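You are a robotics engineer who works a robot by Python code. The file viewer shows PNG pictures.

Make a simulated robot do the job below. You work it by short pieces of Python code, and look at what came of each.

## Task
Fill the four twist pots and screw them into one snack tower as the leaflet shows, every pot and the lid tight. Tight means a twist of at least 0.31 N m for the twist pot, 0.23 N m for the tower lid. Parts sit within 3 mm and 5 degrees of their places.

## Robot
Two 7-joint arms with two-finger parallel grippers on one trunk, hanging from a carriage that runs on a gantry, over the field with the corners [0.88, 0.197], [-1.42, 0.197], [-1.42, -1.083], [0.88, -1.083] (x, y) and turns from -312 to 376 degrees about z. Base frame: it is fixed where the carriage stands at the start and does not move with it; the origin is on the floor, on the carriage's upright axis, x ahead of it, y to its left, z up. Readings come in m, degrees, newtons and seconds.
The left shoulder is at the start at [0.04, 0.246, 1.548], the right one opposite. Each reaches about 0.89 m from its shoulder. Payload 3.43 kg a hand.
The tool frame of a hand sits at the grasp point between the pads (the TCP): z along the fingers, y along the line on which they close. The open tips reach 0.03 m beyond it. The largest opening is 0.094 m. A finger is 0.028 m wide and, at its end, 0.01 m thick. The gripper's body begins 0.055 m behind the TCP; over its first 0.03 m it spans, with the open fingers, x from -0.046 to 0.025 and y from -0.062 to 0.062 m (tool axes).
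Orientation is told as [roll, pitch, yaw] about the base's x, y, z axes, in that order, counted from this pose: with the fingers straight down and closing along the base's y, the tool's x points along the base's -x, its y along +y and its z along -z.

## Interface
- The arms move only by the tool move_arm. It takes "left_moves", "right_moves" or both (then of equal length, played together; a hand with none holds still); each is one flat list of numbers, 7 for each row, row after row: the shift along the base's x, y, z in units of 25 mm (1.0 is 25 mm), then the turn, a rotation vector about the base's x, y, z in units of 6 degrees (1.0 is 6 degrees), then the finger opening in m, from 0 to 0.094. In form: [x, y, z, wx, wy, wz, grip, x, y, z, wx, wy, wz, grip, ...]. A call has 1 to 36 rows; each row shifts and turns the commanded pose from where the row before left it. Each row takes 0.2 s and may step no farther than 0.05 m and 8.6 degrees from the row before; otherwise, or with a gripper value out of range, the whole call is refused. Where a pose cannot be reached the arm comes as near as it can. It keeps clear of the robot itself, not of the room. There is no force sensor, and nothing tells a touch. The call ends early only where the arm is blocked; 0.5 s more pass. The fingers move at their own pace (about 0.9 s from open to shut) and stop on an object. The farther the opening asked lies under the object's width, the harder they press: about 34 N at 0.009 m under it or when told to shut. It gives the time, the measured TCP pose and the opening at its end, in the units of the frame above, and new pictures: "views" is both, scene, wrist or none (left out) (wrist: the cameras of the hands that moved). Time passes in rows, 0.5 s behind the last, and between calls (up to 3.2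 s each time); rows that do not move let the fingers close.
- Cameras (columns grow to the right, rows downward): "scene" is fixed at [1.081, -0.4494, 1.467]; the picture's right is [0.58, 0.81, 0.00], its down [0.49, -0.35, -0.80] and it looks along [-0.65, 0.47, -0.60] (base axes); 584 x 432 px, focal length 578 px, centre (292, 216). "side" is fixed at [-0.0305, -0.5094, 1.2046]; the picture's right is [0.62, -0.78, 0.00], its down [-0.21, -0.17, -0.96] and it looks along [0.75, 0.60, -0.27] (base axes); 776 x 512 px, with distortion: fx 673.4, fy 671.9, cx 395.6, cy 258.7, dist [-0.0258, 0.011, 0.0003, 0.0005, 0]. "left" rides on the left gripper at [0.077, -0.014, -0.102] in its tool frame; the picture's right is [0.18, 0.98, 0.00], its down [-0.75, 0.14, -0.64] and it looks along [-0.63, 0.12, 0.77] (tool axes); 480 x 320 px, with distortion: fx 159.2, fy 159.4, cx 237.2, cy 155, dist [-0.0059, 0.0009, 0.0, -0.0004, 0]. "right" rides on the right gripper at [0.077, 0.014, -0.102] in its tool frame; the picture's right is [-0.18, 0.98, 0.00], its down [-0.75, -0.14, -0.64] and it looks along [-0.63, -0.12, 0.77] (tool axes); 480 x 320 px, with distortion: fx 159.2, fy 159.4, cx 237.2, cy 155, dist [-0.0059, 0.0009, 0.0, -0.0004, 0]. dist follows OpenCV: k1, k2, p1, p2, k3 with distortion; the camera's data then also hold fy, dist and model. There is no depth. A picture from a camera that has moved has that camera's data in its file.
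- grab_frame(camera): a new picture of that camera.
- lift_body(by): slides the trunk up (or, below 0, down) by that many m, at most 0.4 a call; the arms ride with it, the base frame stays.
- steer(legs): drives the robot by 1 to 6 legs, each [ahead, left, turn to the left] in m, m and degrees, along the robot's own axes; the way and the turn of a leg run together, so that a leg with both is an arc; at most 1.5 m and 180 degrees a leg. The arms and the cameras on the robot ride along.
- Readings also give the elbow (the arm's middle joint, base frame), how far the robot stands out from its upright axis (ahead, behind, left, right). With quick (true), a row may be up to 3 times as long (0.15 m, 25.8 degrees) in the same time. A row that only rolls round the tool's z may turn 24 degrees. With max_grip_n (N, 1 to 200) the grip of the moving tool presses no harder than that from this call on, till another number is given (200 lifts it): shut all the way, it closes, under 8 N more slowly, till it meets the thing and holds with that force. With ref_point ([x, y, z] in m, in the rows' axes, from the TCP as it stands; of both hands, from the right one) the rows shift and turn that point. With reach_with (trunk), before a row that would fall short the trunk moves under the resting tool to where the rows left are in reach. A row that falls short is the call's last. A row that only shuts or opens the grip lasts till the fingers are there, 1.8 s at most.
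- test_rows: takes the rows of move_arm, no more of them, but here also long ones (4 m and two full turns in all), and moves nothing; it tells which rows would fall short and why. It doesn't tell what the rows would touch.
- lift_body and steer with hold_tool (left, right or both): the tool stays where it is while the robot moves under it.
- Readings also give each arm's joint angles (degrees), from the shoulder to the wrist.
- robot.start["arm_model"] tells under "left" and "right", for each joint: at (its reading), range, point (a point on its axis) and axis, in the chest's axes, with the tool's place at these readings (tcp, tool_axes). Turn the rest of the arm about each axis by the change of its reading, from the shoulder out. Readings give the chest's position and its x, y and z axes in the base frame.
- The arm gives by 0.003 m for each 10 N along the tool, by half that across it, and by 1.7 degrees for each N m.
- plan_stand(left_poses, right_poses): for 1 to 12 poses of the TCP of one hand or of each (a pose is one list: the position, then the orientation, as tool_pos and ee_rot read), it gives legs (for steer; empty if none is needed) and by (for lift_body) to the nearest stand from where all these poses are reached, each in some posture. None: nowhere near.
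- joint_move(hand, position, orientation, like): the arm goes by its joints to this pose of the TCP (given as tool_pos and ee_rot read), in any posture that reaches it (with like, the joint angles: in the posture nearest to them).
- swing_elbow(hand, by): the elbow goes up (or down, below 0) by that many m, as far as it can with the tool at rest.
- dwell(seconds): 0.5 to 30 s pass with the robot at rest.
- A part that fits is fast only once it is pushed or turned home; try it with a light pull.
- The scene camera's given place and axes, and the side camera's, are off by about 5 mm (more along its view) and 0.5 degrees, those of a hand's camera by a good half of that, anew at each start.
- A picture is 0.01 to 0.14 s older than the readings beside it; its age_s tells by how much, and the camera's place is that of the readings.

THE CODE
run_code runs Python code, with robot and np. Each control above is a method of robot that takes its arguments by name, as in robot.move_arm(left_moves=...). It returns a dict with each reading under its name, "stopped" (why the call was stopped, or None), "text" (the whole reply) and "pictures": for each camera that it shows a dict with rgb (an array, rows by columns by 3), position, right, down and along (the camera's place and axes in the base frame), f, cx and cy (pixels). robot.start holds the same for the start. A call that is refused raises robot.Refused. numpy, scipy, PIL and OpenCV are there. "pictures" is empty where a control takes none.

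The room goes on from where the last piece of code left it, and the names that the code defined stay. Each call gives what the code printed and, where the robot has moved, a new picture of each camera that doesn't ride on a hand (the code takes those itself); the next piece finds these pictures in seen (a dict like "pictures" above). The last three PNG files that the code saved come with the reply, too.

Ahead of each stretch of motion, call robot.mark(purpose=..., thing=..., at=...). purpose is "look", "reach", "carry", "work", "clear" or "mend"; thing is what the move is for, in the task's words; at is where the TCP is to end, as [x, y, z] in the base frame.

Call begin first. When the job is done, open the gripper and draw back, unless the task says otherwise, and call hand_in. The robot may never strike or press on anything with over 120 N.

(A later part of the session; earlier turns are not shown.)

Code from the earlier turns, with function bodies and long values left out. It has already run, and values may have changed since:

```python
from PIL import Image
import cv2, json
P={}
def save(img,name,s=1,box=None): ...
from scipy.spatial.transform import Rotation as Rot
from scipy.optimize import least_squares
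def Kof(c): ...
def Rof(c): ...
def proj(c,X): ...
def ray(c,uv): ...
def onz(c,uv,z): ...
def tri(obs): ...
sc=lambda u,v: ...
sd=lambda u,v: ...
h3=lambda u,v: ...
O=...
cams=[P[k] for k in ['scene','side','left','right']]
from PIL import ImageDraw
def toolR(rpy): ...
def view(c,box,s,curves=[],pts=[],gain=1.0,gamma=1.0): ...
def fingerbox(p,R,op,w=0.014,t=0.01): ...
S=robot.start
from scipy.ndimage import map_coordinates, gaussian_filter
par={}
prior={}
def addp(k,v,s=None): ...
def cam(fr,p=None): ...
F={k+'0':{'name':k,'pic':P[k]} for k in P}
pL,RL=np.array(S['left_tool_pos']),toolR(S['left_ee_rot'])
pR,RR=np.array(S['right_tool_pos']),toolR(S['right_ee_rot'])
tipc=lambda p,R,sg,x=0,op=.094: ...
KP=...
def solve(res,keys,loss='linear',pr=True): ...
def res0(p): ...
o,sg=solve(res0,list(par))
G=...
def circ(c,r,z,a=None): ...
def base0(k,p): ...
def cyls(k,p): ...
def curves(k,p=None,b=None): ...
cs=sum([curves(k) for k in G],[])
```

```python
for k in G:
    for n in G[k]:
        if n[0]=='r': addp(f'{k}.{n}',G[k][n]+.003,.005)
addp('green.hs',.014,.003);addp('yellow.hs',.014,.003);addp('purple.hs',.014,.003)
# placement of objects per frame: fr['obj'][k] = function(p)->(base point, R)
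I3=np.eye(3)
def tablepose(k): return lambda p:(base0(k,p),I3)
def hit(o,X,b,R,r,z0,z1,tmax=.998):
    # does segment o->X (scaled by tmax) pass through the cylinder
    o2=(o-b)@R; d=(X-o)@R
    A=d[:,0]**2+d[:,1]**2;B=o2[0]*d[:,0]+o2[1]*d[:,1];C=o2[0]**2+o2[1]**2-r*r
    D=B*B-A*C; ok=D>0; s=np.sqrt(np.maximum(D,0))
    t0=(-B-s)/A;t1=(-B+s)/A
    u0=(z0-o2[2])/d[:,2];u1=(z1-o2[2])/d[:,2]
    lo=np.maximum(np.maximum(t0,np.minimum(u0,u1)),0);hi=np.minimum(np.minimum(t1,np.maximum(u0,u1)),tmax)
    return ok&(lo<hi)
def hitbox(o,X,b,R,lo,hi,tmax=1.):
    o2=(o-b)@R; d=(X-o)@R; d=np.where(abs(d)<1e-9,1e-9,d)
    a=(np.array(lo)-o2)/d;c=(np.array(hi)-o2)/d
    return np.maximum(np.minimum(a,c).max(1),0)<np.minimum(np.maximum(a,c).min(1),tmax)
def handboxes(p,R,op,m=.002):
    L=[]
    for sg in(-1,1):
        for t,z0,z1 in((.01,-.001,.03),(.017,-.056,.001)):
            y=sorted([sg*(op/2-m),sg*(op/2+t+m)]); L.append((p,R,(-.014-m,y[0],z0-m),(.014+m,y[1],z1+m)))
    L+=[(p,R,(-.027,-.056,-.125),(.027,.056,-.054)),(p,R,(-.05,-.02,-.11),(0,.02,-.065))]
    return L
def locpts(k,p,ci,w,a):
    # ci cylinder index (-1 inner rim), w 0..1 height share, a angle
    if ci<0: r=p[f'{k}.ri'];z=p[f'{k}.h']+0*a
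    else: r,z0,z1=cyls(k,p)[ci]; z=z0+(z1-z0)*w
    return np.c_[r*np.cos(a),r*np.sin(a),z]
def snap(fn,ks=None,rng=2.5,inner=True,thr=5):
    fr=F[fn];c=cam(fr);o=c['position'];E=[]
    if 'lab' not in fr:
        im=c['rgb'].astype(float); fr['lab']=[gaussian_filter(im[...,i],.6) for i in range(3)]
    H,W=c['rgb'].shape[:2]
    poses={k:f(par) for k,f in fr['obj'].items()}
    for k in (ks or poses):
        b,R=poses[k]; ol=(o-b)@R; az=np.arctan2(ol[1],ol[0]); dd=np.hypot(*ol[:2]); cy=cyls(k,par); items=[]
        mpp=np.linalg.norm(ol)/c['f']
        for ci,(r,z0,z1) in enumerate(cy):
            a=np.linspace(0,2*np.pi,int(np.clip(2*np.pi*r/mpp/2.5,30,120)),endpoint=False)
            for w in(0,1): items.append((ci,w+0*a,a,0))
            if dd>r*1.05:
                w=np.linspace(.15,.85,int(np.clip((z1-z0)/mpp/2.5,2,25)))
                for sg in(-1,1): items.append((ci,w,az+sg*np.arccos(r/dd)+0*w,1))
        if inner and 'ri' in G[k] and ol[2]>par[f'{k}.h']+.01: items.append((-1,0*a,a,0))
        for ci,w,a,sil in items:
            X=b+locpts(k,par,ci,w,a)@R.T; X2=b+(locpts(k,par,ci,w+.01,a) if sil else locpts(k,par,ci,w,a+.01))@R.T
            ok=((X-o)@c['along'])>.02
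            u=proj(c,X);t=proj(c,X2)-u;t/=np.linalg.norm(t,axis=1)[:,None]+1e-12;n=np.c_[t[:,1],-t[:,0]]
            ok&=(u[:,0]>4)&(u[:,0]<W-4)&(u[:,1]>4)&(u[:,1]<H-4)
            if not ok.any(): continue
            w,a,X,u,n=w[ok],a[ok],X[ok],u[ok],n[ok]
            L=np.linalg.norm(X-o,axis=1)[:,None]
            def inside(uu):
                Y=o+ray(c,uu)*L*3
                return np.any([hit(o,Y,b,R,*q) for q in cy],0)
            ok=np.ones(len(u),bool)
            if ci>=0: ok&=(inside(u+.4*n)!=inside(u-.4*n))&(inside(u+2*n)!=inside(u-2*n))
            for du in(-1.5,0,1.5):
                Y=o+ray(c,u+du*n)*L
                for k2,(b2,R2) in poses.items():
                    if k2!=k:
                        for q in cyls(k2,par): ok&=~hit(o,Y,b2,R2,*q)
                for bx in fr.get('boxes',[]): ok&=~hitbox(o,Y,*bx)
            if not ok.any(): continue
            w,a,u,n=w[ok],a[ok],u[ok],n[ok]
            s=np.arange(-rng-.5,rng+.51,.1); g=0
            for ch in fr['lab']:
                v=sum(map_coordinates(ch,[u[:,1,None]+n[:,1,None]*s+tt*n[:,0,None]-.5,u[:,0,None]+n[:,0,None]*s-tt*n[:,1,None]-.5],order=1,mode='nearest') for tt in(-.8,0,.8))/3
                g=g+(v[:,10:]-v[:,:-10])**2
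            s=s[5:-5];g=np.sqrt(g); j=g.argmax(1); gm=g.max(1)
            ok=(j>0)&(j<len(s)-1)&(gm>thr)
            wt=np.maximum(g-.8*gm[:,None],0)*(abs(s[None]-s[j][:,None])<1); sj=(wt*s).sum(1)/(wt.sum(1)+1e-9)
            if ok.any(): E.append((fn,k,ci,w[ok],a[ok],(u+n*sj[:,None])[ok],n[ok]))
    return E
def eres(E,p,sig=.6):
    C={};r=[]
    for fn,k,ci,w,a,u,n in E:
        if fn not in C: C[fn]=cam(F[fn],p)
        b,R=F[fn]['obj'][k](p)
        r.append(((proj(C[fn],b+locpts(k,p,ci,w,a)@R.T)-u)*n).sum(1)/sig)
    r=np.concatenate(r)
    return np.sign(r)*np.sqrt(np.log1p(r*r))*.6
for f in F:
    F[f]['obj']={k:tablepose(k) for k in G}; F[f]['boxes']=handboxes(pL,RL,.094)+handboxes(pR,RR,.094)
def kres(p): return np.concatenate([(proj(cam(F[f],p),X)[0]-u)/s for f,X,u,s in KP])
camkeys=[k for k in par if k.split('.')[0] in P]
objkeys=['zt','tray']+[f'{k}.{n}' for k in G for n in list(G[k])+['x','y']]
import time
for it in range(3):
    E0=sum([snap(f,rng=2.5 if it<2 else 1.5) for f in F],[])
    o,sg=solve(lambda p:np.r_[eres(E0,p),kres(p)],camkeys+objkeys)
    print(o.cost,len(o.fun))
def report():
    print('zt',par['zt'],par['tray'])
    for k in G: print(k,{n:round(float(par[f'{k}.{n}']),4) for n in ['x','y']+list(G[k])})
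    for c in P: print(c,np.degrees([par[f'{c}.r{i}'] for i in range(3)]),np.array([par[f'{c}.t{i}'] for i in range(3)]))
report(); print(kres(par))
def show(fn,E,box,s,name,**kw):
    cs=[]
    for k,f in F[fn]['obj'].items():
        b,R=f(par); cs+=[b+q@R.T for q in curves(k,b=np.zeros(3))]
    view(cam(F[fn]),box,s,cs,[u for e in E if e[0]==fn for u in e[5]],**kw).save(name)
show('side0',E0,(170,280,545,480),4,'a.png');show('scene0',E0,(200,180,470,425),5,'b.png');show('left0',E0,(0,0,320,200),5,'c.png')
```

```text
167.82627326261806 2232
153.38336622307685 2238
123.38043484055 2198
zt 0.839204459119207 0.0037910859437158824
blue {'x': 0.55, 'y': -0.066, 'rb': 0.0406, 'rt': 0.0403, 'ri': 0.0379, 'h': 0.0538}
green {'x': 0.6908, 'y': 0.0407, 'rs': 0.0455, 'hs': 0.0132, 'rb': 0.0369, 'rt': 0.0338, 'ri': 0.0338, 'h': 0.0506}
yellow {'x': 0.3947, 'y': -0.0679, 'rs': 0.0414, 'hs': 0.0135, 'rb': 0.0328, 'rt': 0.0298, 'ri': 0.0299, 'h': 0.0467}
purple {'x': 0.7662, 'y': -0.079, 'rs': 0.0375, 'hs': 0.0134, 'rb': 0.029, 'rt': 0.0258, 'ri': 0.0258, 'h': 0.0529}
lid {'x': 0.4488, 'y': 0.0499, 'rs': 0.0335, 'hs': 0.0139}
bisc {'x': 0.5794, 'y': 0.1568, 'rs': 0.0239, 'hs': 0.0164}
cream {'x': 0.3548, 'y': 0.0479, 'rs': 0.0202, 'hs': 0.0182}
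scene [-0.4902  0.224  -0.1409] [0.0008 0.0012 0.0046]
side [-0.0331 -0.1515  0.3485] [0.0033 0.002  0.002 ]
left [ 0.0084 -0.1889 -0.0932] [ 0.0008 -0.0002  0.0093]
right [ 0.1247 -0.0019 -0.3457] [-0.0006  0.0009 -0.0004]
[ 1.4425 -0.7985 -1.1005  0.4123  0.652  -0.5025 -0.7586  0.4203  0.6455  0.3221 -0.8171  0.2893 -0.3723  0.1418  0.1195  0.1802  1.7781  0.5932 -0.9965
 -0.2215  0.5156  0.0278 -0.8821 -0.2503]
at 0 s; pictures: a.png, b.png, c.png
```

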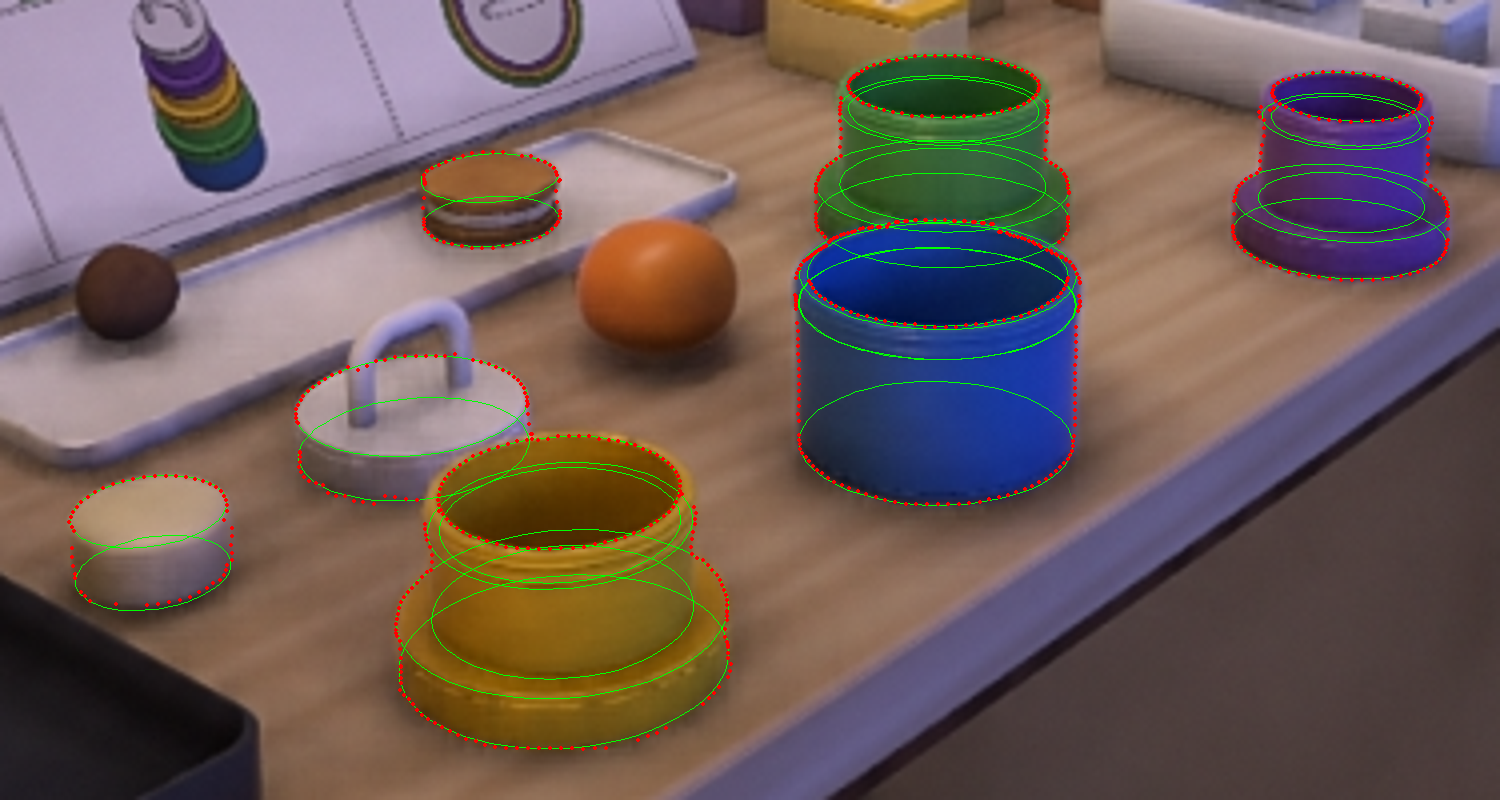

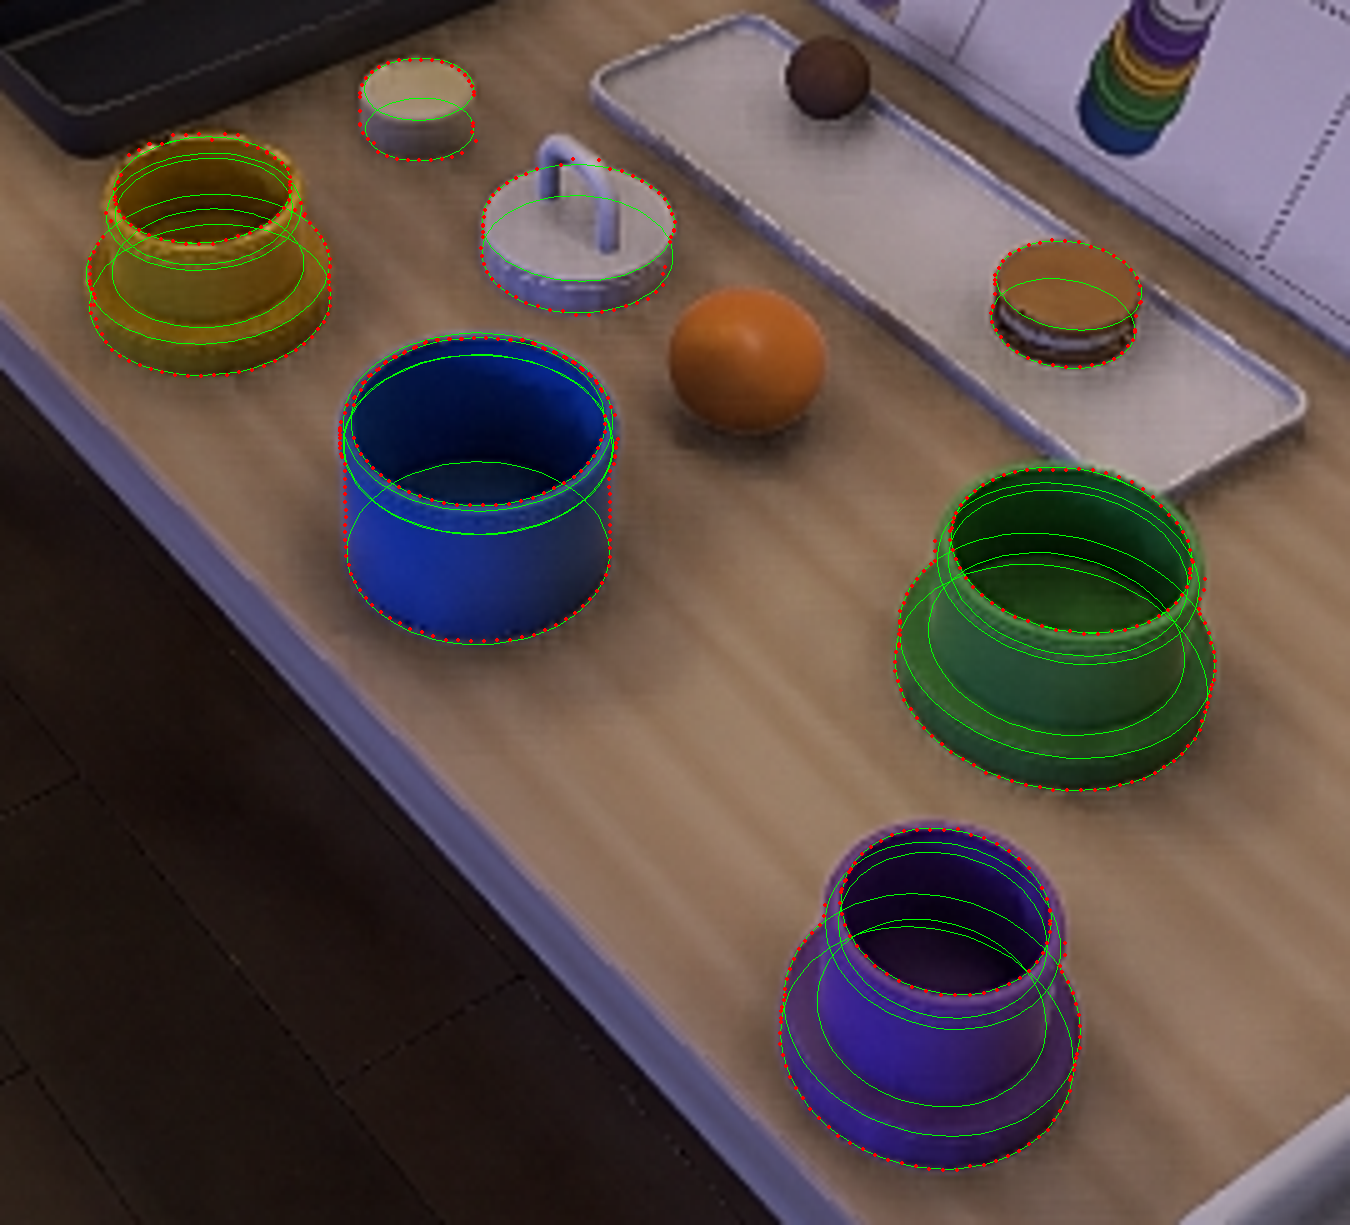

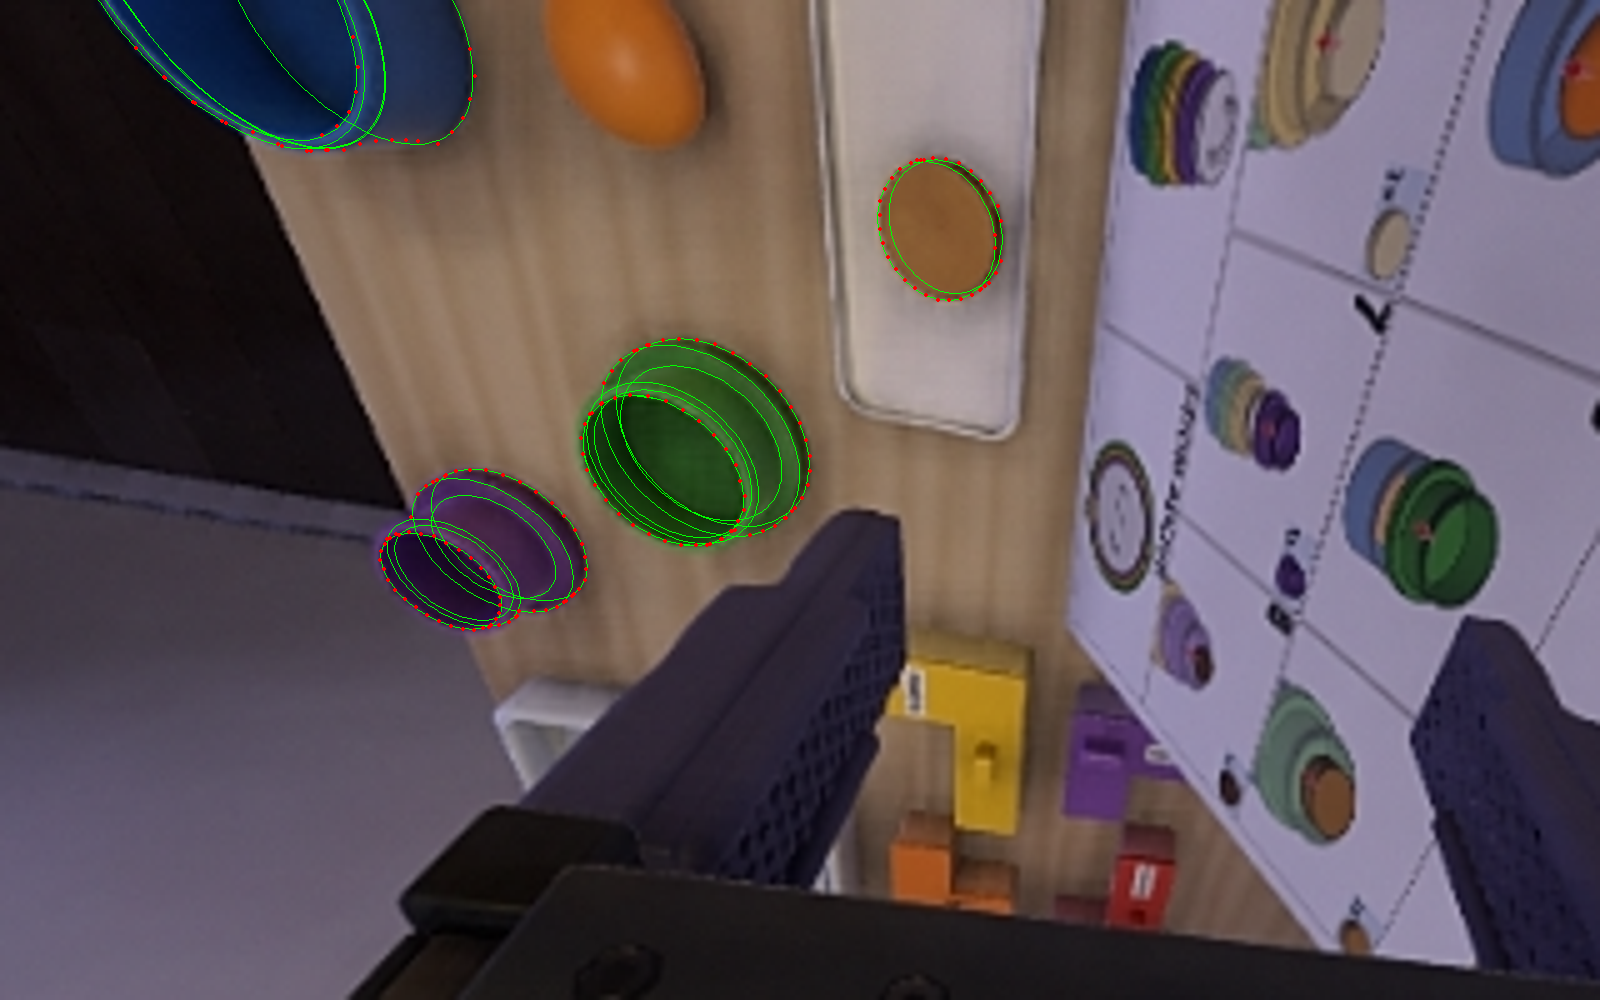

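```python
for k,rb in zip(['blue','green','yellow','purple'],[.041,.037,.033,.029]):
    addp(f'{k}.rb',rb,.0003); addp(f'{k}.rt',rb+.0007,.0001); addp(f'{k}.ri',rb-.003,.0003)
_snap=snap
def snap(fn,**kw):
    E=[]
    c=cam(F[fn])
    for e in _snap(fn,**kw):
        k,ci,w=e[1],e[2],e[3]
        if 'rt' in G[k] and ci==len(cyls(k,par))-1 and np.all(w==1):
            b,R=F[fn]['obj'][k](par)
            d=np.linalg.norm(proj(c,b+locpts(k,par,ci,w,e[4])@R.T)-proj(c,b+locpts(k,par,-1,w,e[4])@R.T),axis=1)
            d=abs(((proj(c,b+locpts(k,par,ci,w,e[4])@R.T)-proj(c,b+locpts(k,par,-1,w,e[4])@R.T))*e[6]).sum(1))
            ok=d>3.5
            if not ok.any(): continue
            e=e[:3]+tuple(x[ok] for x in e[3:])
        E.append(e)
    return E
for it in range(2):
    E0=sum([snap(f,rng=1.5) for f in F],[])
    o,sg=solve(lambda p:np.r_[eres(E0,p),kres(p)],camkeys+objkeys)
report()
Cs,Cd,Cl,Cr=[cam(F[f]) for f in ['scene0','side0','left0','right0']]
zt=par['zt']
for k,ws,wd,hd in [('orange',(669,826),(656,818),(259,394)),('choc',(785,871),(155,260),(283,381))]:
    X,e=tri([(Cs,O[k][0]),(Cd,O[k][1])]); print(k,X,e,'w scene',(ws[1]-ws[0])/5*((X-Cs['position'])@Cs['along'])/Cs['f'],'w side',(wd[1]-wd[0])/4*((X-Cd['position'])@Cd['along'])/Cd['f'],'h',(hd[1]-hd[0])/4*((X-Cd['position'])@Cd['along'])/Cd['f'])
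print('edge',onz(Cd,[sd(690,880),sd(1600,283)],zt),onz(Cs,[sc(0,355),sc(862,1275)],zt))
print('leaflet foot',onz(Cd,[(20+355/4,120+1040/4),(20+1293/4,120+706/4)],zt))
print('leaflet top left',tri([(Cd,(20+22/4,120+134/4)),(Cs,(350+422/6,20+45/6))]))
print('handle',tri([(Cd,sd(442,463)),(Cs,sc(549,246))]),tri([(Cd,sd(540,425)),(Cs,sc(608,297))]),tri([(Cd,sd(490,352)),(Cs,sc(578,203))]))
print('tray',onz(Cd,[sd(10,415),sd(150,492),sd(817,215),sd(672,172)],zt+.008))
print('black tray',onz(Cs,[sc(85,175),sc(540,0)],zt+.018))
# floors
def floorz(C,k,uv):
    v=ray(C,uv)[0];o=C['position']-base0(k,par);r=par[f'{k}.ri']
    A=v[0]**2+v[1]**2;B=o[0]*v[0]+o[1]*v[1];c=o[0]**2+o[1]**2-r*r
    return (o+v*(-B+np.sqrt(B*B-A*c))/A)[2]
print('floors',floorz(Cs,'blue',sc(478,510)),floorz(Cs,'green',sc(1050,604)),floorz(Cs,'yellow',sc(208,259)),floorz(Cs,'purple',sc(925,975)))
```

```text
zt 0.8386837579154732 0.0038940016325993733
blue {'x': 0.5499, 'y': -0.066, 'rb': 0.0406, 'rt': 0.0417, 'ri': 0.0381, 'h': 0.0542}
green {'x': 0.691, 'y': 0.0408, 'rs': 0.0456, 'hs': 0.0132, 'rb': 0.0369, 'rt': 0.0377, 'ri': 0.0339, 'h': 0.0507}
yellow {'x': 0.3944, 'y': -0.0678, 'rs': 0.0415, 'hs': 0.0136, 'rb': 0.0328, 'rt': 0.0336, 'ri': 0.0299, 'h': 0.0468}
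purple {'x': 0.7666, 'y': -0.079, 'rs': 0.0376, 'hs': 0.0135, 'rb': 0.029, 'rt': 0.0297, 'ri': 0.0259, 'h': 0.053}
lid {'x': 0.4486, 'y': 0.0501, 'rs': 0.0335, 'hs': 0.014}
bisc {'x': 0.5794, 'y': 0.157, 'rs': 0.0239, 'hs': 0.0164}
cream {'x': 0.3543, 'y': 0.0479, 'rs': 0.0202, 'hs': 0.0184}
scene [-0.4983  0.2391 -0.1425] [0.0009 0.0015 0.0035]
side [-0.02   -0.1835  0.3423] [0.0028 0.002  0.0009]
left [-0.0021 -0.2268 -0.0541] [ 0.0007 -0.0002  0.0094]
right [ 0.0661  0.0834 -0.3942] [-0.0004  0.001  -0.0008]
orange [0.5466 0.0441 0.8591] [array([ 0.1, -0.2]), array([0.2, 0.2])] w scene 0.050983929248613544 w side 0.051632030007281074 h 0.043026691672734235
choc [0.4384 0.174  0.8579] [array([-0.1,  0.2]), array([-0.2, -0.3])] w scene 0.031862453299182886 w side 0.03332798911540494 h 0.03110612317437794
edge [[ 0.3456 -0.1316  0.8387]
 [ 0.8024 -0.1314  0.8387]] [[ 0.3555 -0.129   0.8387]
 [ 0.7967 -0.1283  0.8387]]
leaflet foot [[0.3412 0.2296 0.8387]
 [0.7599 0.227  0.8387]]
leaflet top left (array([0.34  , 0.3731, 1.1045]), [array([0. , 0.1]), array([ 0. , -0.1])])
handle (array([0.4306, 0.0511, 0.8528]), [array([0.2, 0.3]), array([ 0.1, -0.2])]) (array([0.4664, 0.0493, 0.8527]), [array([-0.1, -0.1]), array([-0. ,  0.1])]) (array([0.4485, 0.0493, 0.8823]), [array([-0., -0.]), array([-0.,  0.])])
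tray [[0.3763 0.1885 0.8467]
 [0.3731 0.1118 0.8467]
 [0.6608 0.113  0.8467]
 [0.6597 0.1865 0.8467]]
black tray [[ 0.3019 -0.0634  0.8567]
 [ 0.3027  0.1424  0.8567]]
floors 0.003049351585589166 0.015854786735536086 0.015706642555776473 0.015219541956592919
at 0 s; pictures: none, as the robot has not moved
```

```python
AM=S['arm_model']
def fk(h,q):
    m=AM[h];R=np.eye(3);t=np.zeros(3);pts=[];axs=[]
    for a,p,q0,qi in zip(m['axis'],m['point'],m['at'],q):
        a=np.array(a)/np.linalg.norm(a);p=np.array(p)
        pts.append(R@p+t);axs.append(R@a)
        Ri=cv2.Rodrigues(a*np.radians(qi-q0))[0]
        t=R@(p-Ri@p)+t;R=R@Ri
    return R@np.array(m['tcp'])+t,R@np.array(m['tool_axes']).T,np.array(pts),np.array(axs)
def Rz(d): return Rot.from_euler('z',d,degrees=True).as_matrix()
def ik(h,p,R,st,q0,free=False):
    Rb=Rz(st[2]);c=np.array([st[0],st[1],st[3]]);pl=Rb.T@(p-c);Rl=Rb.T@R
    rg=np.array(AM[h]['range']);q=np.array(q0,float);mid=rg.mean(1);hw=(rg[:,1]-rg[:,0])/2
    for it in range(60):
        P_,R_,pts,axs=fk(h,q)
        e=np.r_[pl-P_,cv2.Rodrigues(Rl@R_.T)[0].ravel()*.3]
        J=np.vstack([np.cross(axs,P_-pts).T,axs.T*.3])
        if free: e=e[:5];J=J[:5]
        Ji=J.T@np.linalg.inv(J@J.T+1e-4*np.eye(len(e)))
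        g=-((q-mid)/hw)**3*.3-np.radians(q-q0)*.1
        if free: g[6]=0
        dq=Ji@e+((np.eye(7)-Ji@J)@g if it<45 else 0)
        q=np.clip(q+np.degrees(dq/max(1,abs(dq).max()/.3)),rg[:,0],rg[:,1])
    mg=np.minimum(q-rg[:,0],rg[:,1]-q)
    return q,np.linalg.norm(e),mg[:6].min(),pts@Rb.T+c
Rdown=lambda yaw:toolR([0,0,yaw])
def Rhold(az,tilt=0):
    z=np.array([np.cos(np.radians(az))*np.cos(np.radians(tilt)),np.sin(np.radians(az))*np.cos(np.radians(tilt)),-np.sin(np.radians(tilt))])
    y=np.cross(z,[0,0,1.]);y/=np.linalg.norm(y);return np.c_[np.cross(y,z),y,z]
B=np.array([.55,-.066])
WP={'orange':[.5466,.044,.886],'green':[.691,.041,.885],'bisc':[.579,.157,.88],'yellow':[.394,-.068,.885],'cream':[.354,.048,.88],'purple':[.767,-.079,.885],'choc':[.438,.174,.884],'lid':[.449,.05,.872],'t0':[*B,.925],'t1':[*B,1.0],'t2':[*B,1.08]}
def segd(a,b,c,d):
    s=np.linspace(0,1,15)[:,None];return np.linalg.norm((a+(b-a)*s)[:,None]-(c+(d-c)*np.linspace(0,1,40)[:,None])[None],axis=2).min()
def evalstand(st,az,verbose=False):
    out=[];los=[9,9];T=np.array([*B,.95])
    def L(pts):
        for i,C in enumerate((Cs,Cd)):
            for a,b in((1,3),(3,5)): los[i]=min(los[i],segd(pts[a],pts[b],C['position'],T))
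    Rh=Rhold(az);q,e,m,pts=ik('right',np.r_[B,.858]-.012*Rh[:,2],Rh,st,[10,15,0,80,0,0,0]);out.append(m if e<.002 else -e*1000);L(pts)
    if verbose: print('hold',q.round(),round(e,4),pts[3],pts[5])
    for k,p in WP.items():
        q,e,m,pts=ik('left',np.array(p),Rdown(0),st,[20,15,0,80,0,-90,0],True);out.append(m if e<.002 else -e*1000)
        if k in('t0','t1'):L(pts)
        if verbose: print(k,q.round(),round(e,4),pts[3])
    return np.round(out),np.round(los,2)
t=time.time()
for st,az in [((.2,-.15,0,1.4),60),((.25,-.2,15,1.4),70),((.3,-.28,30,1.4),80),((.38,-.33,45,1.4),90),((.47,-.38,60,1.4),100),((.55,-.4,75,1.4),110),((.62,-.4,90,1.4),115),((.7,-.38,105,1.4),120)]:
    print(st,az,*evalstand(st,az))
print(time.time()-t)
```

```text
(0.2, -0.15, 0, 1.4) 60 [ 43.  18.  20.  18.  22.  14.  15.  19.  23.  11.  -7. -99.] [0.13 0.15]
(0.25, -0.2, 15, 1.4) 70 [  46.   18.   20.   18.   20.   14.   10.   21.   24.   11.   -7. -100.] [0.13 0.15]
(0.3, -0.28, 30, 1.4) 80 [  42.   17.   18.   19.   18.   18.    8.   18.   22.   11.   -7. -101.] [0.13 0.14]
(0.38, -0.33, 45, 1.4) 90 [  38.   17.   16.   20.   17.   22.    7.   18.   21.   12.   -7. -104.] [0.13 0.12]
(0.47, -0.38, 60, 1.4) 100 [  34.   18.   15.   21.   19.   20.    9.   19.   20.   12.   -7. -105.] [0.13 0.06]
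(0.55, -0.4, 75, 1.4) 110 [  31.   18.   13.   18.   21.   18.   10.   21.   20.   11.   -8. -104.] [0.13 0.02]
(0.62, -0.4, 90, 1.4) 115 [  25.   19.   10.   13.   19.   19.   10.   21.   20.   11.   -8. -101.] [0.05 0.09]
(0.7, -0.38, 105, 1.4) 120 [ 19.  18.  10.   9.  18.  21.  14.  16.  20.  11.  -8. -99.] [0.04 0.13]
4.236402988433838
at 0 s; pictures: none, as the robot has not moved
```

```python
for z in (1.46,1.49):
  for st,az in [((.25,-.1,0,z),70),((.3,-.15,0,z),70),((.3,-.15,0,z),90),((.32,-.2,15,z),80),((.36,-.25,30,z),90),((.42,-.3,45,z),90),((.62,-.36,90,z),115),((.7,-.33,105,z),120)]:
    print(st,az,*evalstand(st,az))
```

```text
(0.25, -0.1, 0, 1.46) 70 [ 42.  29.  22.  22.  31.  25.  14.  22.  31.  21.   9. -29.] [0.13 0.15]
(0.3, -0.15, 0, 1.46) 70 [ 39.  30.  24.  17.  28.  22.  19.  20.  28.  23.  11. -21.] [0.13 0.16]
(0.3, -0.15, 0, 1.46) 90 [ 33.  30.  24.  17.  28.  22.  19.  20.  28.  23.  11. -21.] [0.13 0.16]
(0.32, -0.2, 15, 1.46) 80 [ 40.  29.  23.  22.  26.  22.  16.   9.  29.  22.  10. -24.] [0.13 0.15]
(0.36, -0.25, 30, 1.46) 90 [ 39.  28.  21.  23.  25.  25.  12.  16.  31.  22.  10. -25.] [0.13 0.15]
(0.42, -0.3, 45, 1.46) 90 [ 30.  27.  20.  23.  25.  17.  12.  20.  26.  22.  10. -24.] [0.13 0.14]
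(0.62, -0.36, 90, 1.46) 115 [ 17.  22.  13.  16.  25.  23.  13.  22.  24.  21.   9. -30.] [0.06 0.11]
(0.7, -0.33, 105, 1.46) 120 [  5.  22.  15.  12.  24.  23.  19.  19.  23.  22.   9. -30.] [0.01 0.14]
(0.25, -0.1, 0, 1.49) 70 [34. 31. 24. 24. 35. 31. 13. 31. 38. 26. 14.  1.] [0.13 0.13]
(0.3, -0.15, 0, 1.49) 70 [31. 33. 25. 21. 33. 28. 20. 24. 33. 28. 16.  2.] [0.13 0.15]
(0.3, -0.15, 0, 1.49) 90 [28. 33. 25. 21. 33. 28. 20. 24. 33. 28. 16.  2.] [0.13 0.16]
(0.32, -0.2, 15, 1.49) 80 [32. 31. 24. 23. 32. 28. 16. 20. 36. 27. 15.  2.] [0.13 0.16]
(0.36, -0.25, 30, 1.49) 90 [31. 30. 22. 25. 31. 31. 12. 18. 38. 27. 15.  2.] [0.13 0.15]
(0.42, -0.3, 45, 1.49) 90 [23. 28. 21. 25. 31. 32. 11. 21. 31. 27. 15.  2.] [0.13 0.15]
(0.62, -0.36, 90, 1.49) 115 [ 9. 23. 13. 15. 27. 25. 12. 23. 26. 26. 14.  1.] [0.08 0.13]
(0.7, -0.33, 105, 1.49) 120 [ 1. 22. 14. 11. 25. 25. 18. 19. 25. 26. 14.  1.] [0.01 0.15]
at 0 s; pictures: none, as the robot has not moved
```

```python
print(evalstand((.29,-.14,0,1.5),90,True))
print('bottle',onz(Cs,[(199,158)],zt),'straw stand',onz(Cs,[(186,128)],zt))
b=onz(Cs,[(199,158)],zt)[0]
for z in(.95,1.0,1.05,1.1): print(z,proj(Cs,[b[0],b[1],z]),proj(Cs,[*onz(Cs,[(186,128)],zt)[0][:2],z]))
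print(Rot.from_matrix(Rhold(90,5)@np.diag([-1.,1,-1])).as_euler('xyz',degrees=True))
```

```text
hold [  18.    3. -101.   25.   29.   66. -136.] 0.0 [ 0.4308 -0.3733  1.1753] [ 0.55  -0.268  0.858]
orange [-23.  11. -14. 103. -22. -77.   8.] 0.0 [0.2271 0.1663 1.1813]
green [ -2.   3. -10.  84. -15. -81.   5.] 0.0 [0.3492 0.1169 1.1605]
bisc [-21.   1.  11.  99. -23. -78.   8.] 0.0 [0.2387 0.1174 1.1724]
yellow [-11.  31. -67. 108.  -4. -75.  14.] 0.0 [0.2839 0.2548 1.1974]
cream [-24.  47. -58. 114.  -1. -63.  13.] 0.0 [0.2429 0.3341 1.2629]
purple [ 18.  -4. -24.  59. -15. -77.   2.] 0.0 [0.4588 0.0705 1.1871]
choc [-37.  42. -13. 110. -39. -53.   4.] 0.0 [0.1994 0.3271 1.2766]
lid [-23.  35. -36. 108. -29. -65.  11.] 0.0 [0.242  0.2872 1.2257]
t0 [-15.  11. -35. 105.  -9. -86.   5.] 0.0 [0.2689 0.1552 1.1689]
t1 [-15.  12. -38. 117.   3. -98.   5.] 0.0 [0.2678 0.1605 1.1699]
t2 [ -11.   13.  -41.  128.    8. -112.    4.] 0.0 [0.2903 0.1642 1.1671]
(array([23., 34., 26., 24., 36., 30., 19., 29., 36., 29., 17.,  3.]), array([0.13, 0.16]))
bottle [[0.1064 0.0021 0.8387]] straw stand [[-0.0308  0.0418  0.8387]]
0.95 [[193.4196 109.8266]] [[180.2183  82.3979]]
1.0 [[190.6993  86.3432]] [[177.4194  60.3218]]
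1.05 [[187.8312  61.5848]] [[174.4823  37.1552]]
1.1 [[184.8031  35.4444]] [[171.3963  12.8152]]
[  0.  85. -90.]
at 0 s; pictures: none, as the robot has not moved
```

```python
robot.mark(purpose='reach',thing='orange and blue twist pot',at=[.547,.044,.886])
r=robot.steer(legs=[[.29,-.14,0]]); print(r['stopped'])
r=robot.lift_body(by=-.045); print(r['text'])
last=r
```

```text
None
time: 3.5
left_tool_pos: [0.884, 0.1192, 1.1181]
left_ee_rot: [0.1, 0.0, -0.1]
left_opening: 0.0939
left_joint angles: [35.4, -5.1, 19.7, 71.2, -48.9, -110.4, 33.4]
left_elbow: [0.5508, 0.084, 1.2438]
right_tool_pos: [0.8889, -0.2949, 1.1488]
right_ee_rot: [0.0, 0.0, 0.0]
right_opening: 0.0941
right_joint angles: [34.7, -8.9, 1.4, 74.6, -23.3, -111.0, 25.8]
right_elbow: [0.5438, -0.3393, 1.2449]
trunk travel left (down, up): [-0.736, 0.045]
robot x, y, heading: [0.2882, -0.1459, 0.0]
stands out: [0.651, 0.094, 0.361, 0.312]
chest position: [0.2896, -0.141, 1.5037]
chest axes: [[1.0, -0.0016, 0.0], [0.0016, 1.0, 0.0], [0.0, 0.0, 1.0]]
at 4 s; pictures: scene, side
```

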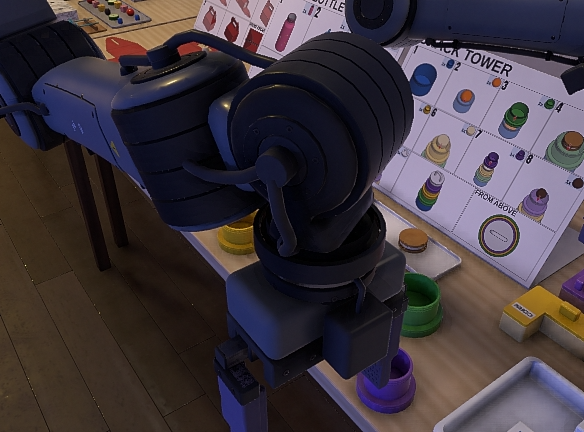

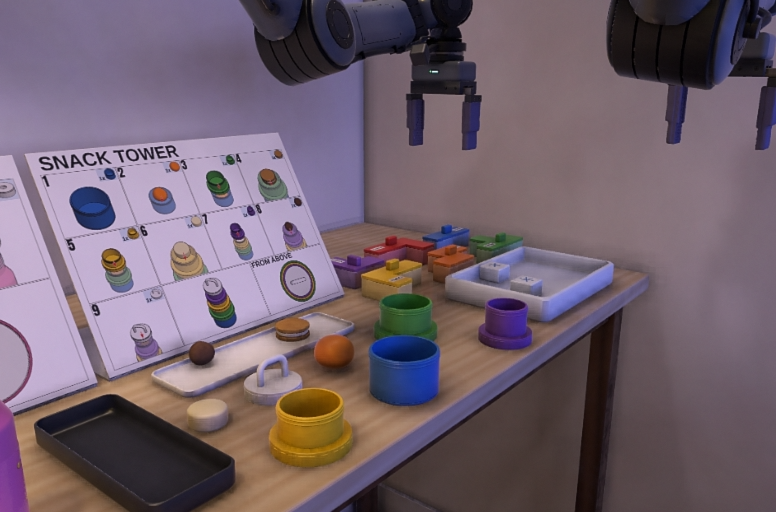

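```python
from scipy.spatial.transform import Slerp
from scipy.interpolate import PchipInterpolator
def pose(r,h): return np.array(r[h+'_tool_pos']),toolR(r[h+'_ee_rot'])
def rv(R): return np.degrees(Rot.from_matrix(R).as_rotvec())
def camrel(pic,p,R): return R.T@(pic['position']-p), Rof(pic)@R
for h in('left','right'):
    g=robot.grab_frame(camera=h); pic=g['pictures'][h]
    a=camrel(P[h],*pose(S,h)); b=camrel(pic,*pose(last,h))
    print(h,a[0],b[0],rv(a[1].T@b[1]),pic['position']-P[h]['position'],rv(Rof(pic).T@Rof(P[h])))
    print(g.keys())
cmd={h:list(pose(last,h))+[.094] for h in('left','right')}
def rows_from(h,poses,start=None):
    p,R,g=start or cmd[h]; out=[]
    for p2,R2,g2 in poses:
        out+=list((p2-p)/.025)+list(rv(R2@R.T)/6)+[float(g2)]; p,R=p2,R2
    return [float(x) for x in out]
def chaikin(pts,rad):
    pts=[np.array(p,float) for p in pts]; out=[pts[0]]
    for a,b,c in zip(pts,pts[1:],pts[2:]):
        l1,l2=np.linalg.norm(a-b),np.linalg.norm(c-b)
        if min(l1,l2)<1e-6: out.append(b); continue
        u=b+(a-b)/l1*min(rad,l1*.5);v=b+(c-b)/l2*min(rad,l2*.5)
        out+=[(1-t)**2*u+2*t*(1-t)*b+t*t*v for t in np.linspace(0,1,9)]
    return np.array(out+[pts[-1]])
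def ease(n,e=.25):
    t=(np.arange(n)+.5)/n; v=np.minimum(1,np.minimum(t,1-t)/e+.15); s=np.cumsum(v); return s/s[-1]
def path(h,wps,turn=None,grip=None,n=None,start=None,rad=.04,tw=(0,1),gw=(0,.6),vmax=.04,wmax=8.3):
    # wps: points; turn: rotation vector in degrees (base axes), spread over the share tw of the rows
    p,R,g=start or cmd[h]; C=chaikin([p]+list(wps),rad); L=np.r_[0,np.cumsum(np.linalg.norm(np.diff(C,axis=0),axis=1))]
    turn=np.zeros(3) if turn is None else np.array(turn,float); grip=g if grip is None else grip
    m=n or 2
    while True:
        s=ease(m); i0,i1=int(round(tw[0]*m)),int(round(tw[1]*m)); i1=max(i1,i0+1); w=np.r_[np.zeros(i0),ease(i1-i0,.1),np.ones(m)][:m]
        if n or (np.diff(np.r_[0,s]).max()*L[-1]<=vmax and np.diff(np.r_[0,w]).max()*np.linalg.norm(turn)<=wmax): break
        m+=1
    return [(np.array([np.interp(si*L[-1],L,C[:,j]) for j in range(3)]),Rot.from_rotvec(np.radians(turn*wi)).as_matrix()@R,(grip if (i+1)/m>gw[0] else g)) for i,(si,wi) in enumerate(zip(s,w))]
def test(L=None,Rr=None):
    kw={}
    if L: kw['left_moves']=rows_from('left',L)
    if Rr: kw['right_moves']=rows_from('right',Rr)
    return robot.test_rows(**kw)['text']
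Rup=Rhold(90,5); Rdn=Rup@np.diag([-1.,-1,1])
for Rh in (Rup,Rdn):
    ph=np.r_[B,zt+.020]-.017*Rh[:,2]
    Rr=path('right',[[.58,-.28,.90],ph-.075*Rh[:,2],ph],rv(Rh@cmd['right'][1].T),tw=(0,.8))
    print(len(Rr),test(None,Rr))
```

```text
left [ 0.0779 -0.0146 -0.1018] [ 0.0782 -0.0137 -0.1013] [ 0.0724 -0.0334  0.0648] [ 0.2904 -0.142  -0.0442] [ 0.0725  0.0332 -0.0351]
dict_keys(['stopped', 'text', 'taken', 'pictures'])
right [ 0.078   0.0157 -0.1014] [ 0.0775  0.0138 -0.1012] [ 0.0326  0.0292 -0.0134] [ 0.2893 -0.1432 -0.0438] [ 0.0326 -0.0292 -0.1134]
dict_keys(['stopped', 'text', 'taken', 'pictures'])
20 right hand would fall short: row 3, 4, 5, 6, 7, 8, 9, 10, 11, 12, 13, 15, 16, 17, 18, 19, 20 (row 3: the arm would meet the robot's body; short by 0.011 m and 3.0 degrees; another posture of the arm reaches the last pose; with reach_with the robot looks for a place from which the rows are in reach)
20 right hand would fall short: row 3, 4, 5, 6, 7, 8, 9, 10, 11, 12, 13, 14, 15, 16, 17 (row 3: the arm would meet the robot's body; short by 0.014 m and 4.0 degrees; another posture of the arm reaches the last pose; with reach_with the robot looks for a place from which the rows are in reach)
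at 4 s; pictures: scene, side
```

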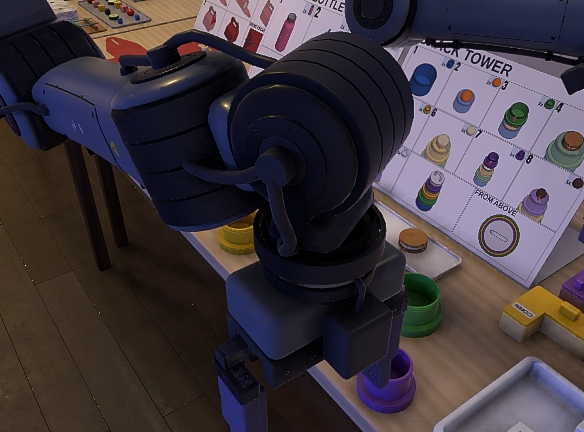

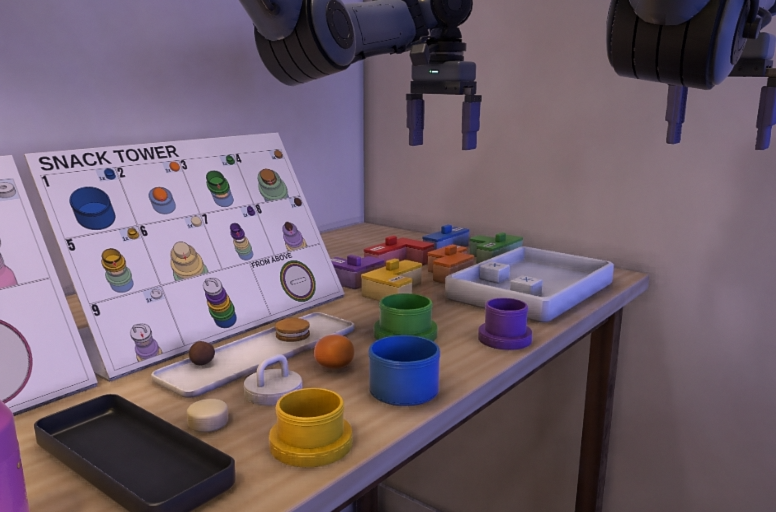

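```python
import re
def short(t): return re.sub(r'; with reach_with.*','',t)[:210]
for az in(90,70):
  for nm,fl in (('up',np.eye(3)),('dn',np.diag([-1.,-1,1]))):
    Rh=Rhold(az,5)@fl; ph=np.r_[B,zt+.020]-.017*Rh[:,2]
    for via in([.80,-.33,.96],[.75,-.42,.98],[.7,-.3,.95]):
      for tw in((0,.85),(.25,.85)):
        Rr=path('right',[via,ph-.09*Rh[:,2],ph],rv(Rh@cmd['right'][1].T),tw=tw,rad=.1)
        print(az,nm,via,tw,len(Rr),short(test(None,Rr)))
```

```text
90 up [0.8, -0.33, 0.96] (0, 0.85) 19 right hand would fall short: row 10 (row 10: the arm would meet the robot's body; short by 0.036 m and 8.0 degrees; another posture of the arm reaches the last pose
90 up [0.8, -0.33, 0.96] (0.25, 0.85) 26 right hand would fall short: row 12, 17, 18, 19, 20, 21, 22, 23, 24, 25 (row 12: the arm would meet the robot's body; short by 0.007 m and 2.0 degrees; another posture of the arm reaches the last pose
90 up [0.75, -0.42, 0.98] (0, 0.85) 20 right hand would fall short: row 4, 5, 6, 7, 8, 9, 10, 11, 12, 13, 14, 15, 16, 19 (row 4: the arm would meet the robot's body; short by 0.032 m and 7.0 degrees; another posture of the arm reaches the last pose
90 up [0.75, -0.42, 0.98] (0.25, 0.85) 26 right hand would fall short: row 11, 12, 13, 14, 15, 16, 17, 18, 19, 20, 21, 22, 23, 24, 25, 26 (row 11: the arm would meet the robot's body; short by 0.029 m and 8.0 degrees; another posture of the arm reaches
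90 up [0.7, -0.3, 0.95] (0, 0.85) 19 right hand would fall short: row 5, 6, 7, 8, 9, 10, 11, 12, 13, 14, 15, 16, 17, 18, 19 (row 5: the arm would meet the robot's body; short by 0.035 m and 8.0 degrees; another posture of the arm reaches the last 
90 up [0.7, -0.3, 0.95] (0.25, 0.85) 26 right hand would fall short: row 8, 9, 10, 11, 12, 13, 14, 15, 16, 17, 18, 19, 20, 21, 22, 23, 25 (row 8: the arm would meet the robot's body; short by 0.004 m and 1.0 degrees; another posture of the arm reache
90 dn [0.8, -0.33, 0.96] (0, 0.85) 19 every row is in reach
90 dn [0.8, -0.33, 0.96] (0.25, 0.85) 26 every row is in reach
90 dn [0.75, -0.42, 0.98] (0, 0.85) 20 right hand would fall short: row 4, 5, 6, 7, 8, 9, 10, 11, 12, 13, 14, 15, 16, 17 (row 4: the arm would meet the robot's body; short by 0.032 m and 7.0 degrees; another posture of the arm reaches the last pose
90 dn [0.75, -0.42, 0.98] (0.25, 0.85) 26 every row is in reach
90 dn [0.7, -0.3, 0.95] (0, 0.85) 19 right hand would fall short: row 3, 4, 5, 6, 7, 8, 9, 10, 11, 12, 13, 14, 15, 16, 17 (row 3: the arm would meet the robot's body; short by 0.011 m and 3.0 degrees; another posture of the arm reaches the last po
90 dn [0.7, -0.3, 0.95] (0.25, 0.85) 26 right hand would fall short: row 9, 10, 11, 12, 13, 14, 15, 16, 17, 18, 19, 20, 21, 22 (row 9: the arm would meet the robot's body; short by 0.014 m and 4.0 degrees; another posture of the arm reaches the last 
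70 up [0.8, -0.33, 0.96] (0, 0.85) 20 right hand would fall short: row 8, 11, 12, 13, 14, 15, 16, 17 (row 8: the arm would meet the robot's body; short by 0.024 m and 5.0 degrees; another posture of the arm reaches the last pose
70 up [0.8, -0.33, 0.96] (0.25, 0.85) 28 right hand would fall short: row 12, 14, 15, 16, 17, 18, 19, 20, 21, 22, 23 (row 12: the arm would meet the robot's body; short by 0.017 m and 5.0 degrees; another posture of the arm reaches the last pose
70 up [0.75, -0.42, 0.98] (0, 0.85) 21 right hand would fall short: row 8, 9, 10, 11, 12, 13, 14, 15, 16, 17, 18, 19, 20, 21 (row 8: the arm would meet the robot's body; short by 0.029 m and 6.0 degrees; another posture of the arm reaches the last p
70 up [0.75, -0.42, 0.98] (0.25, 0.85) 28 right hand would fall short: row 11, 12, 13, 14, 15, 16, 17, 18, 19, 20, 21, 22, 23, 24, 25 (row 11: the arm would meet the robot's body; short by 0.027 m and 8.0 degrees; another posture of the arm reaches the
70 up [0.7, -0.3, 0.95] (0, 0.85) 20 right hand would fall short: row 4, 5, 6, 7, 8, 9, 10, 11, 12, 13, 14, 15, 16, 17 (row 4: the arm would meet the robot's body; short by 0.008 m and 2.0 degrees; another posture of the arm reaches the last pose
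70 up [0.7, -0.3, 0.95] (0.25, 0.85) 28 right hand would fall short: row 9, 11, 12, 13, 14, 15, 16, 17, 18, 19, 20, 21, 22, 23, 24, 26, 27 (row 9: the arm would meet the robot's body; short by 0.004 m and 1.0 degrees; another posture of the arm reach
70 dn [0.8, -0.33, 0.96] (0, 0.85) 19 every row is in reach
70 dn [0.8, -0.33, 0.96] (0.25, 0.85) 23 every row is in reach
70 dn [0.75, -0.42, 0.98] (0, 0.85) 21 right hand would fall short: row 4, 6, 7, 8, 9, 10, 11, 12, 13, 14, 15, 16, 17, 18, 19, 20, 21 (row 4: the arm would meet the robot's body; short by 0.015 m and 3.0 degrees; another posture of the arm reaches t
70 dn [0.75, -0.42, 0.98] (0.25, 0.85) 23 every row is in reach
70 dn [0.7, -0.3, 0.95] (0, 0.85) 18 right hand would fall short: row 3, 5, 6, 7, 8, 9, 10, 11, 12, 13, 14, 15, 16, 17, 18 (row 3: the arm would meet the robot's body; short by 0.009 m and 2.0 degrees; another posture of the arm reaches the last p
70 dn [0.7, -0.3, 0.95] (0.25, 0.85) 23 every row is in reach
at 4 s; pictures: scene, side
```

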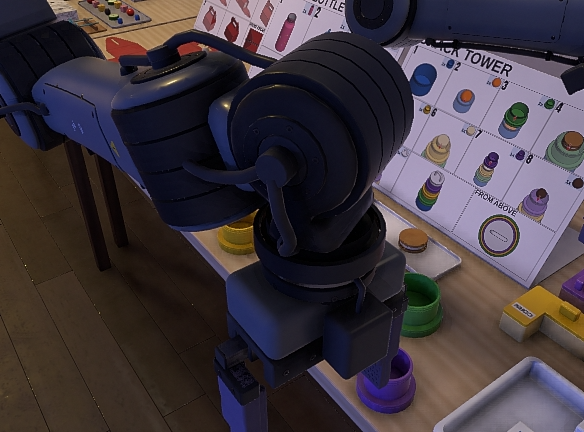

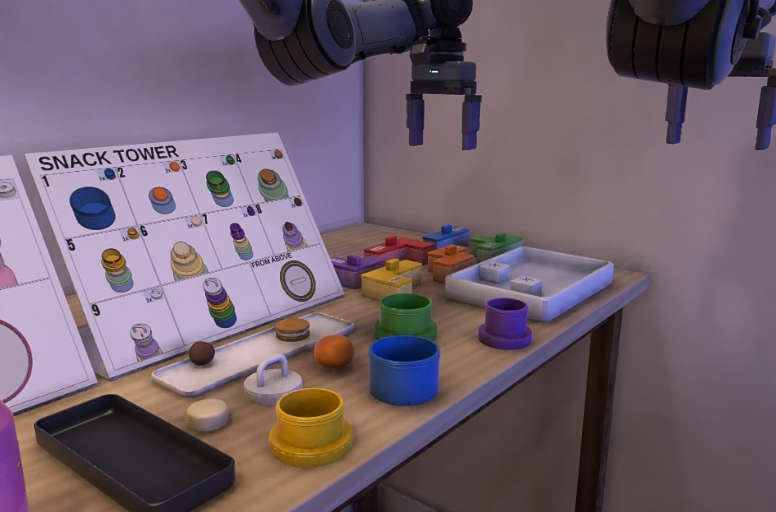

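```python
LOG=[]
def state(r,hs=('left','right')):
    for h in hs:
        p,R=pose(r,h); print(h,'pos',p,'err mm',((p-cmd[h][0])*1000).round(1),'rot err',rv(R@cmd[h][1].T).round(2),'open',r[h+'_opening'],'q',r[h+'_joint angles'])
def go(L=None,Rr=None,check=True,views='both',quiet=False,**kw):
    global last
    a={}
    if L and Rr:
        n=max(len(L),len(Rr)); L=L+[L[-1]]*(n-len(L)); Rr=Rr+[Rr[-1]]*(n-len(Rr))
    if L: a['left_moves']=rows_from('left',L)
    if Rr: a['right_moves']=rows_from('right',Rr)
    if check:
        t=robot.test_rows(**a)['text']
        if 'every row is in reach' not in t: print('NOT RUN',t); raise RuntimeError('reach')
    r=robot.move_arm(views=views,**a,**kw); last=r
    if L: cmd['left']=list(L[-1])
    if Rr: cmd['right']=list(Rr[-1])
    LOG.append((r,{h:list(cmd[h]) for h in cmd}))
    if not quiet: print('t',r['time'],'stopped',r['stopped'],'chest',r['chest position']); state(r)
    if r['stopped']: print(r['text']); raise RuntimeError('stopped')
    return r
def shots(cs=('scene','side','left','right')): return {c:robot.grab_frame(camera=c)['pictures'][c] for c in cs}
# best estimate of the resting poses: mean of the readings and of the cameras' places
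cmd['left']=[np.array([.8837,.1198,1.1179]),toolR([.05,0,-.07]),.094]
cmd['right']=[np.array([.8891,-.2955,1.1486]),toolR([0,0,-.02]),.094]
Rh=Rdn; ph=np.r_[B,zt+.020]-.017*Rh[:,2]
Rr=path('right',[[.8,-.33,.96],ph-.12*Rh[:,2],ph-.07*Rh[:,2]],rv(Rh@cmd['right'][1].T),tw=(0,.85),rad=.1,n=21)
ORG=np.array([.5466,.0441])
L=path('left',[[.80,.10,1.03],[*ORG,.985],[*ORG,.935]],rv(Rdown(0)@cmd['left'][1].T),grip=.072,rad=.08,n=21)
print(test(L,Rr))
for p,R,g in Rr[::2]: print(p,R[:,2],p+R@[.09,.014,-.09])
```

```text
every row is in reach
[ 0.8859 -0.2967  1.1419] [ 0.0286  0.0296 -0.9992] [ 0.793  -0.2882  1.2295]
[ 0.8721 -0.3021  1.1126] [ 0.1472  0.1763 -0.9733] [ 0.7688 -0.319   1.1864]
[ 0.8485 -0.3112  1.0626] [ 0.238  0.334 -0.912] [ 0.7408 -0.3527  1.118 ]
[ 0.8189 -0.3181  1.0091] [ 0.2948  0.4921 -0.8191] [ 0.7129 -0.3816  1.0427]
[ 0.7773 -0.312   0.9645] [ 0.3141  0.6414 -0.7   ] [ 0.6792 -0.3937  0.9742]
[ 0.7273 -0.2926  0.9347] [ 0.2948  0.7731 -0.5616] [ 0.6427 -0.3876  0.9198]
[ 0.675  -0.2662  0.9153] [ 0.238   0.8795 -0.4122] [ 0.6089 -0.3688  0.8766]
[ 0.6227 -0.2393  0.8966] [ 0.1472  0.9542 -0.2604] [ 0.5788 -0.3434  0.8362]
[ 0.5728 -0.2082  0.8783] [ 0.0286  0.9928 -0.1165] [ 0.5533 -0.3075  0.7998]
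[ 0.55   -0.1736  0.8681] [ 0.      0.9962 -0.0872] [ 0.536  -0.2711  0.7863]
[ 0.55   -0.1527  0.8663] [ 0.      0.9962 -0.0872] [ 0.536  -0.2502  0.7845]
at 4 s; pictures: scene, side
```

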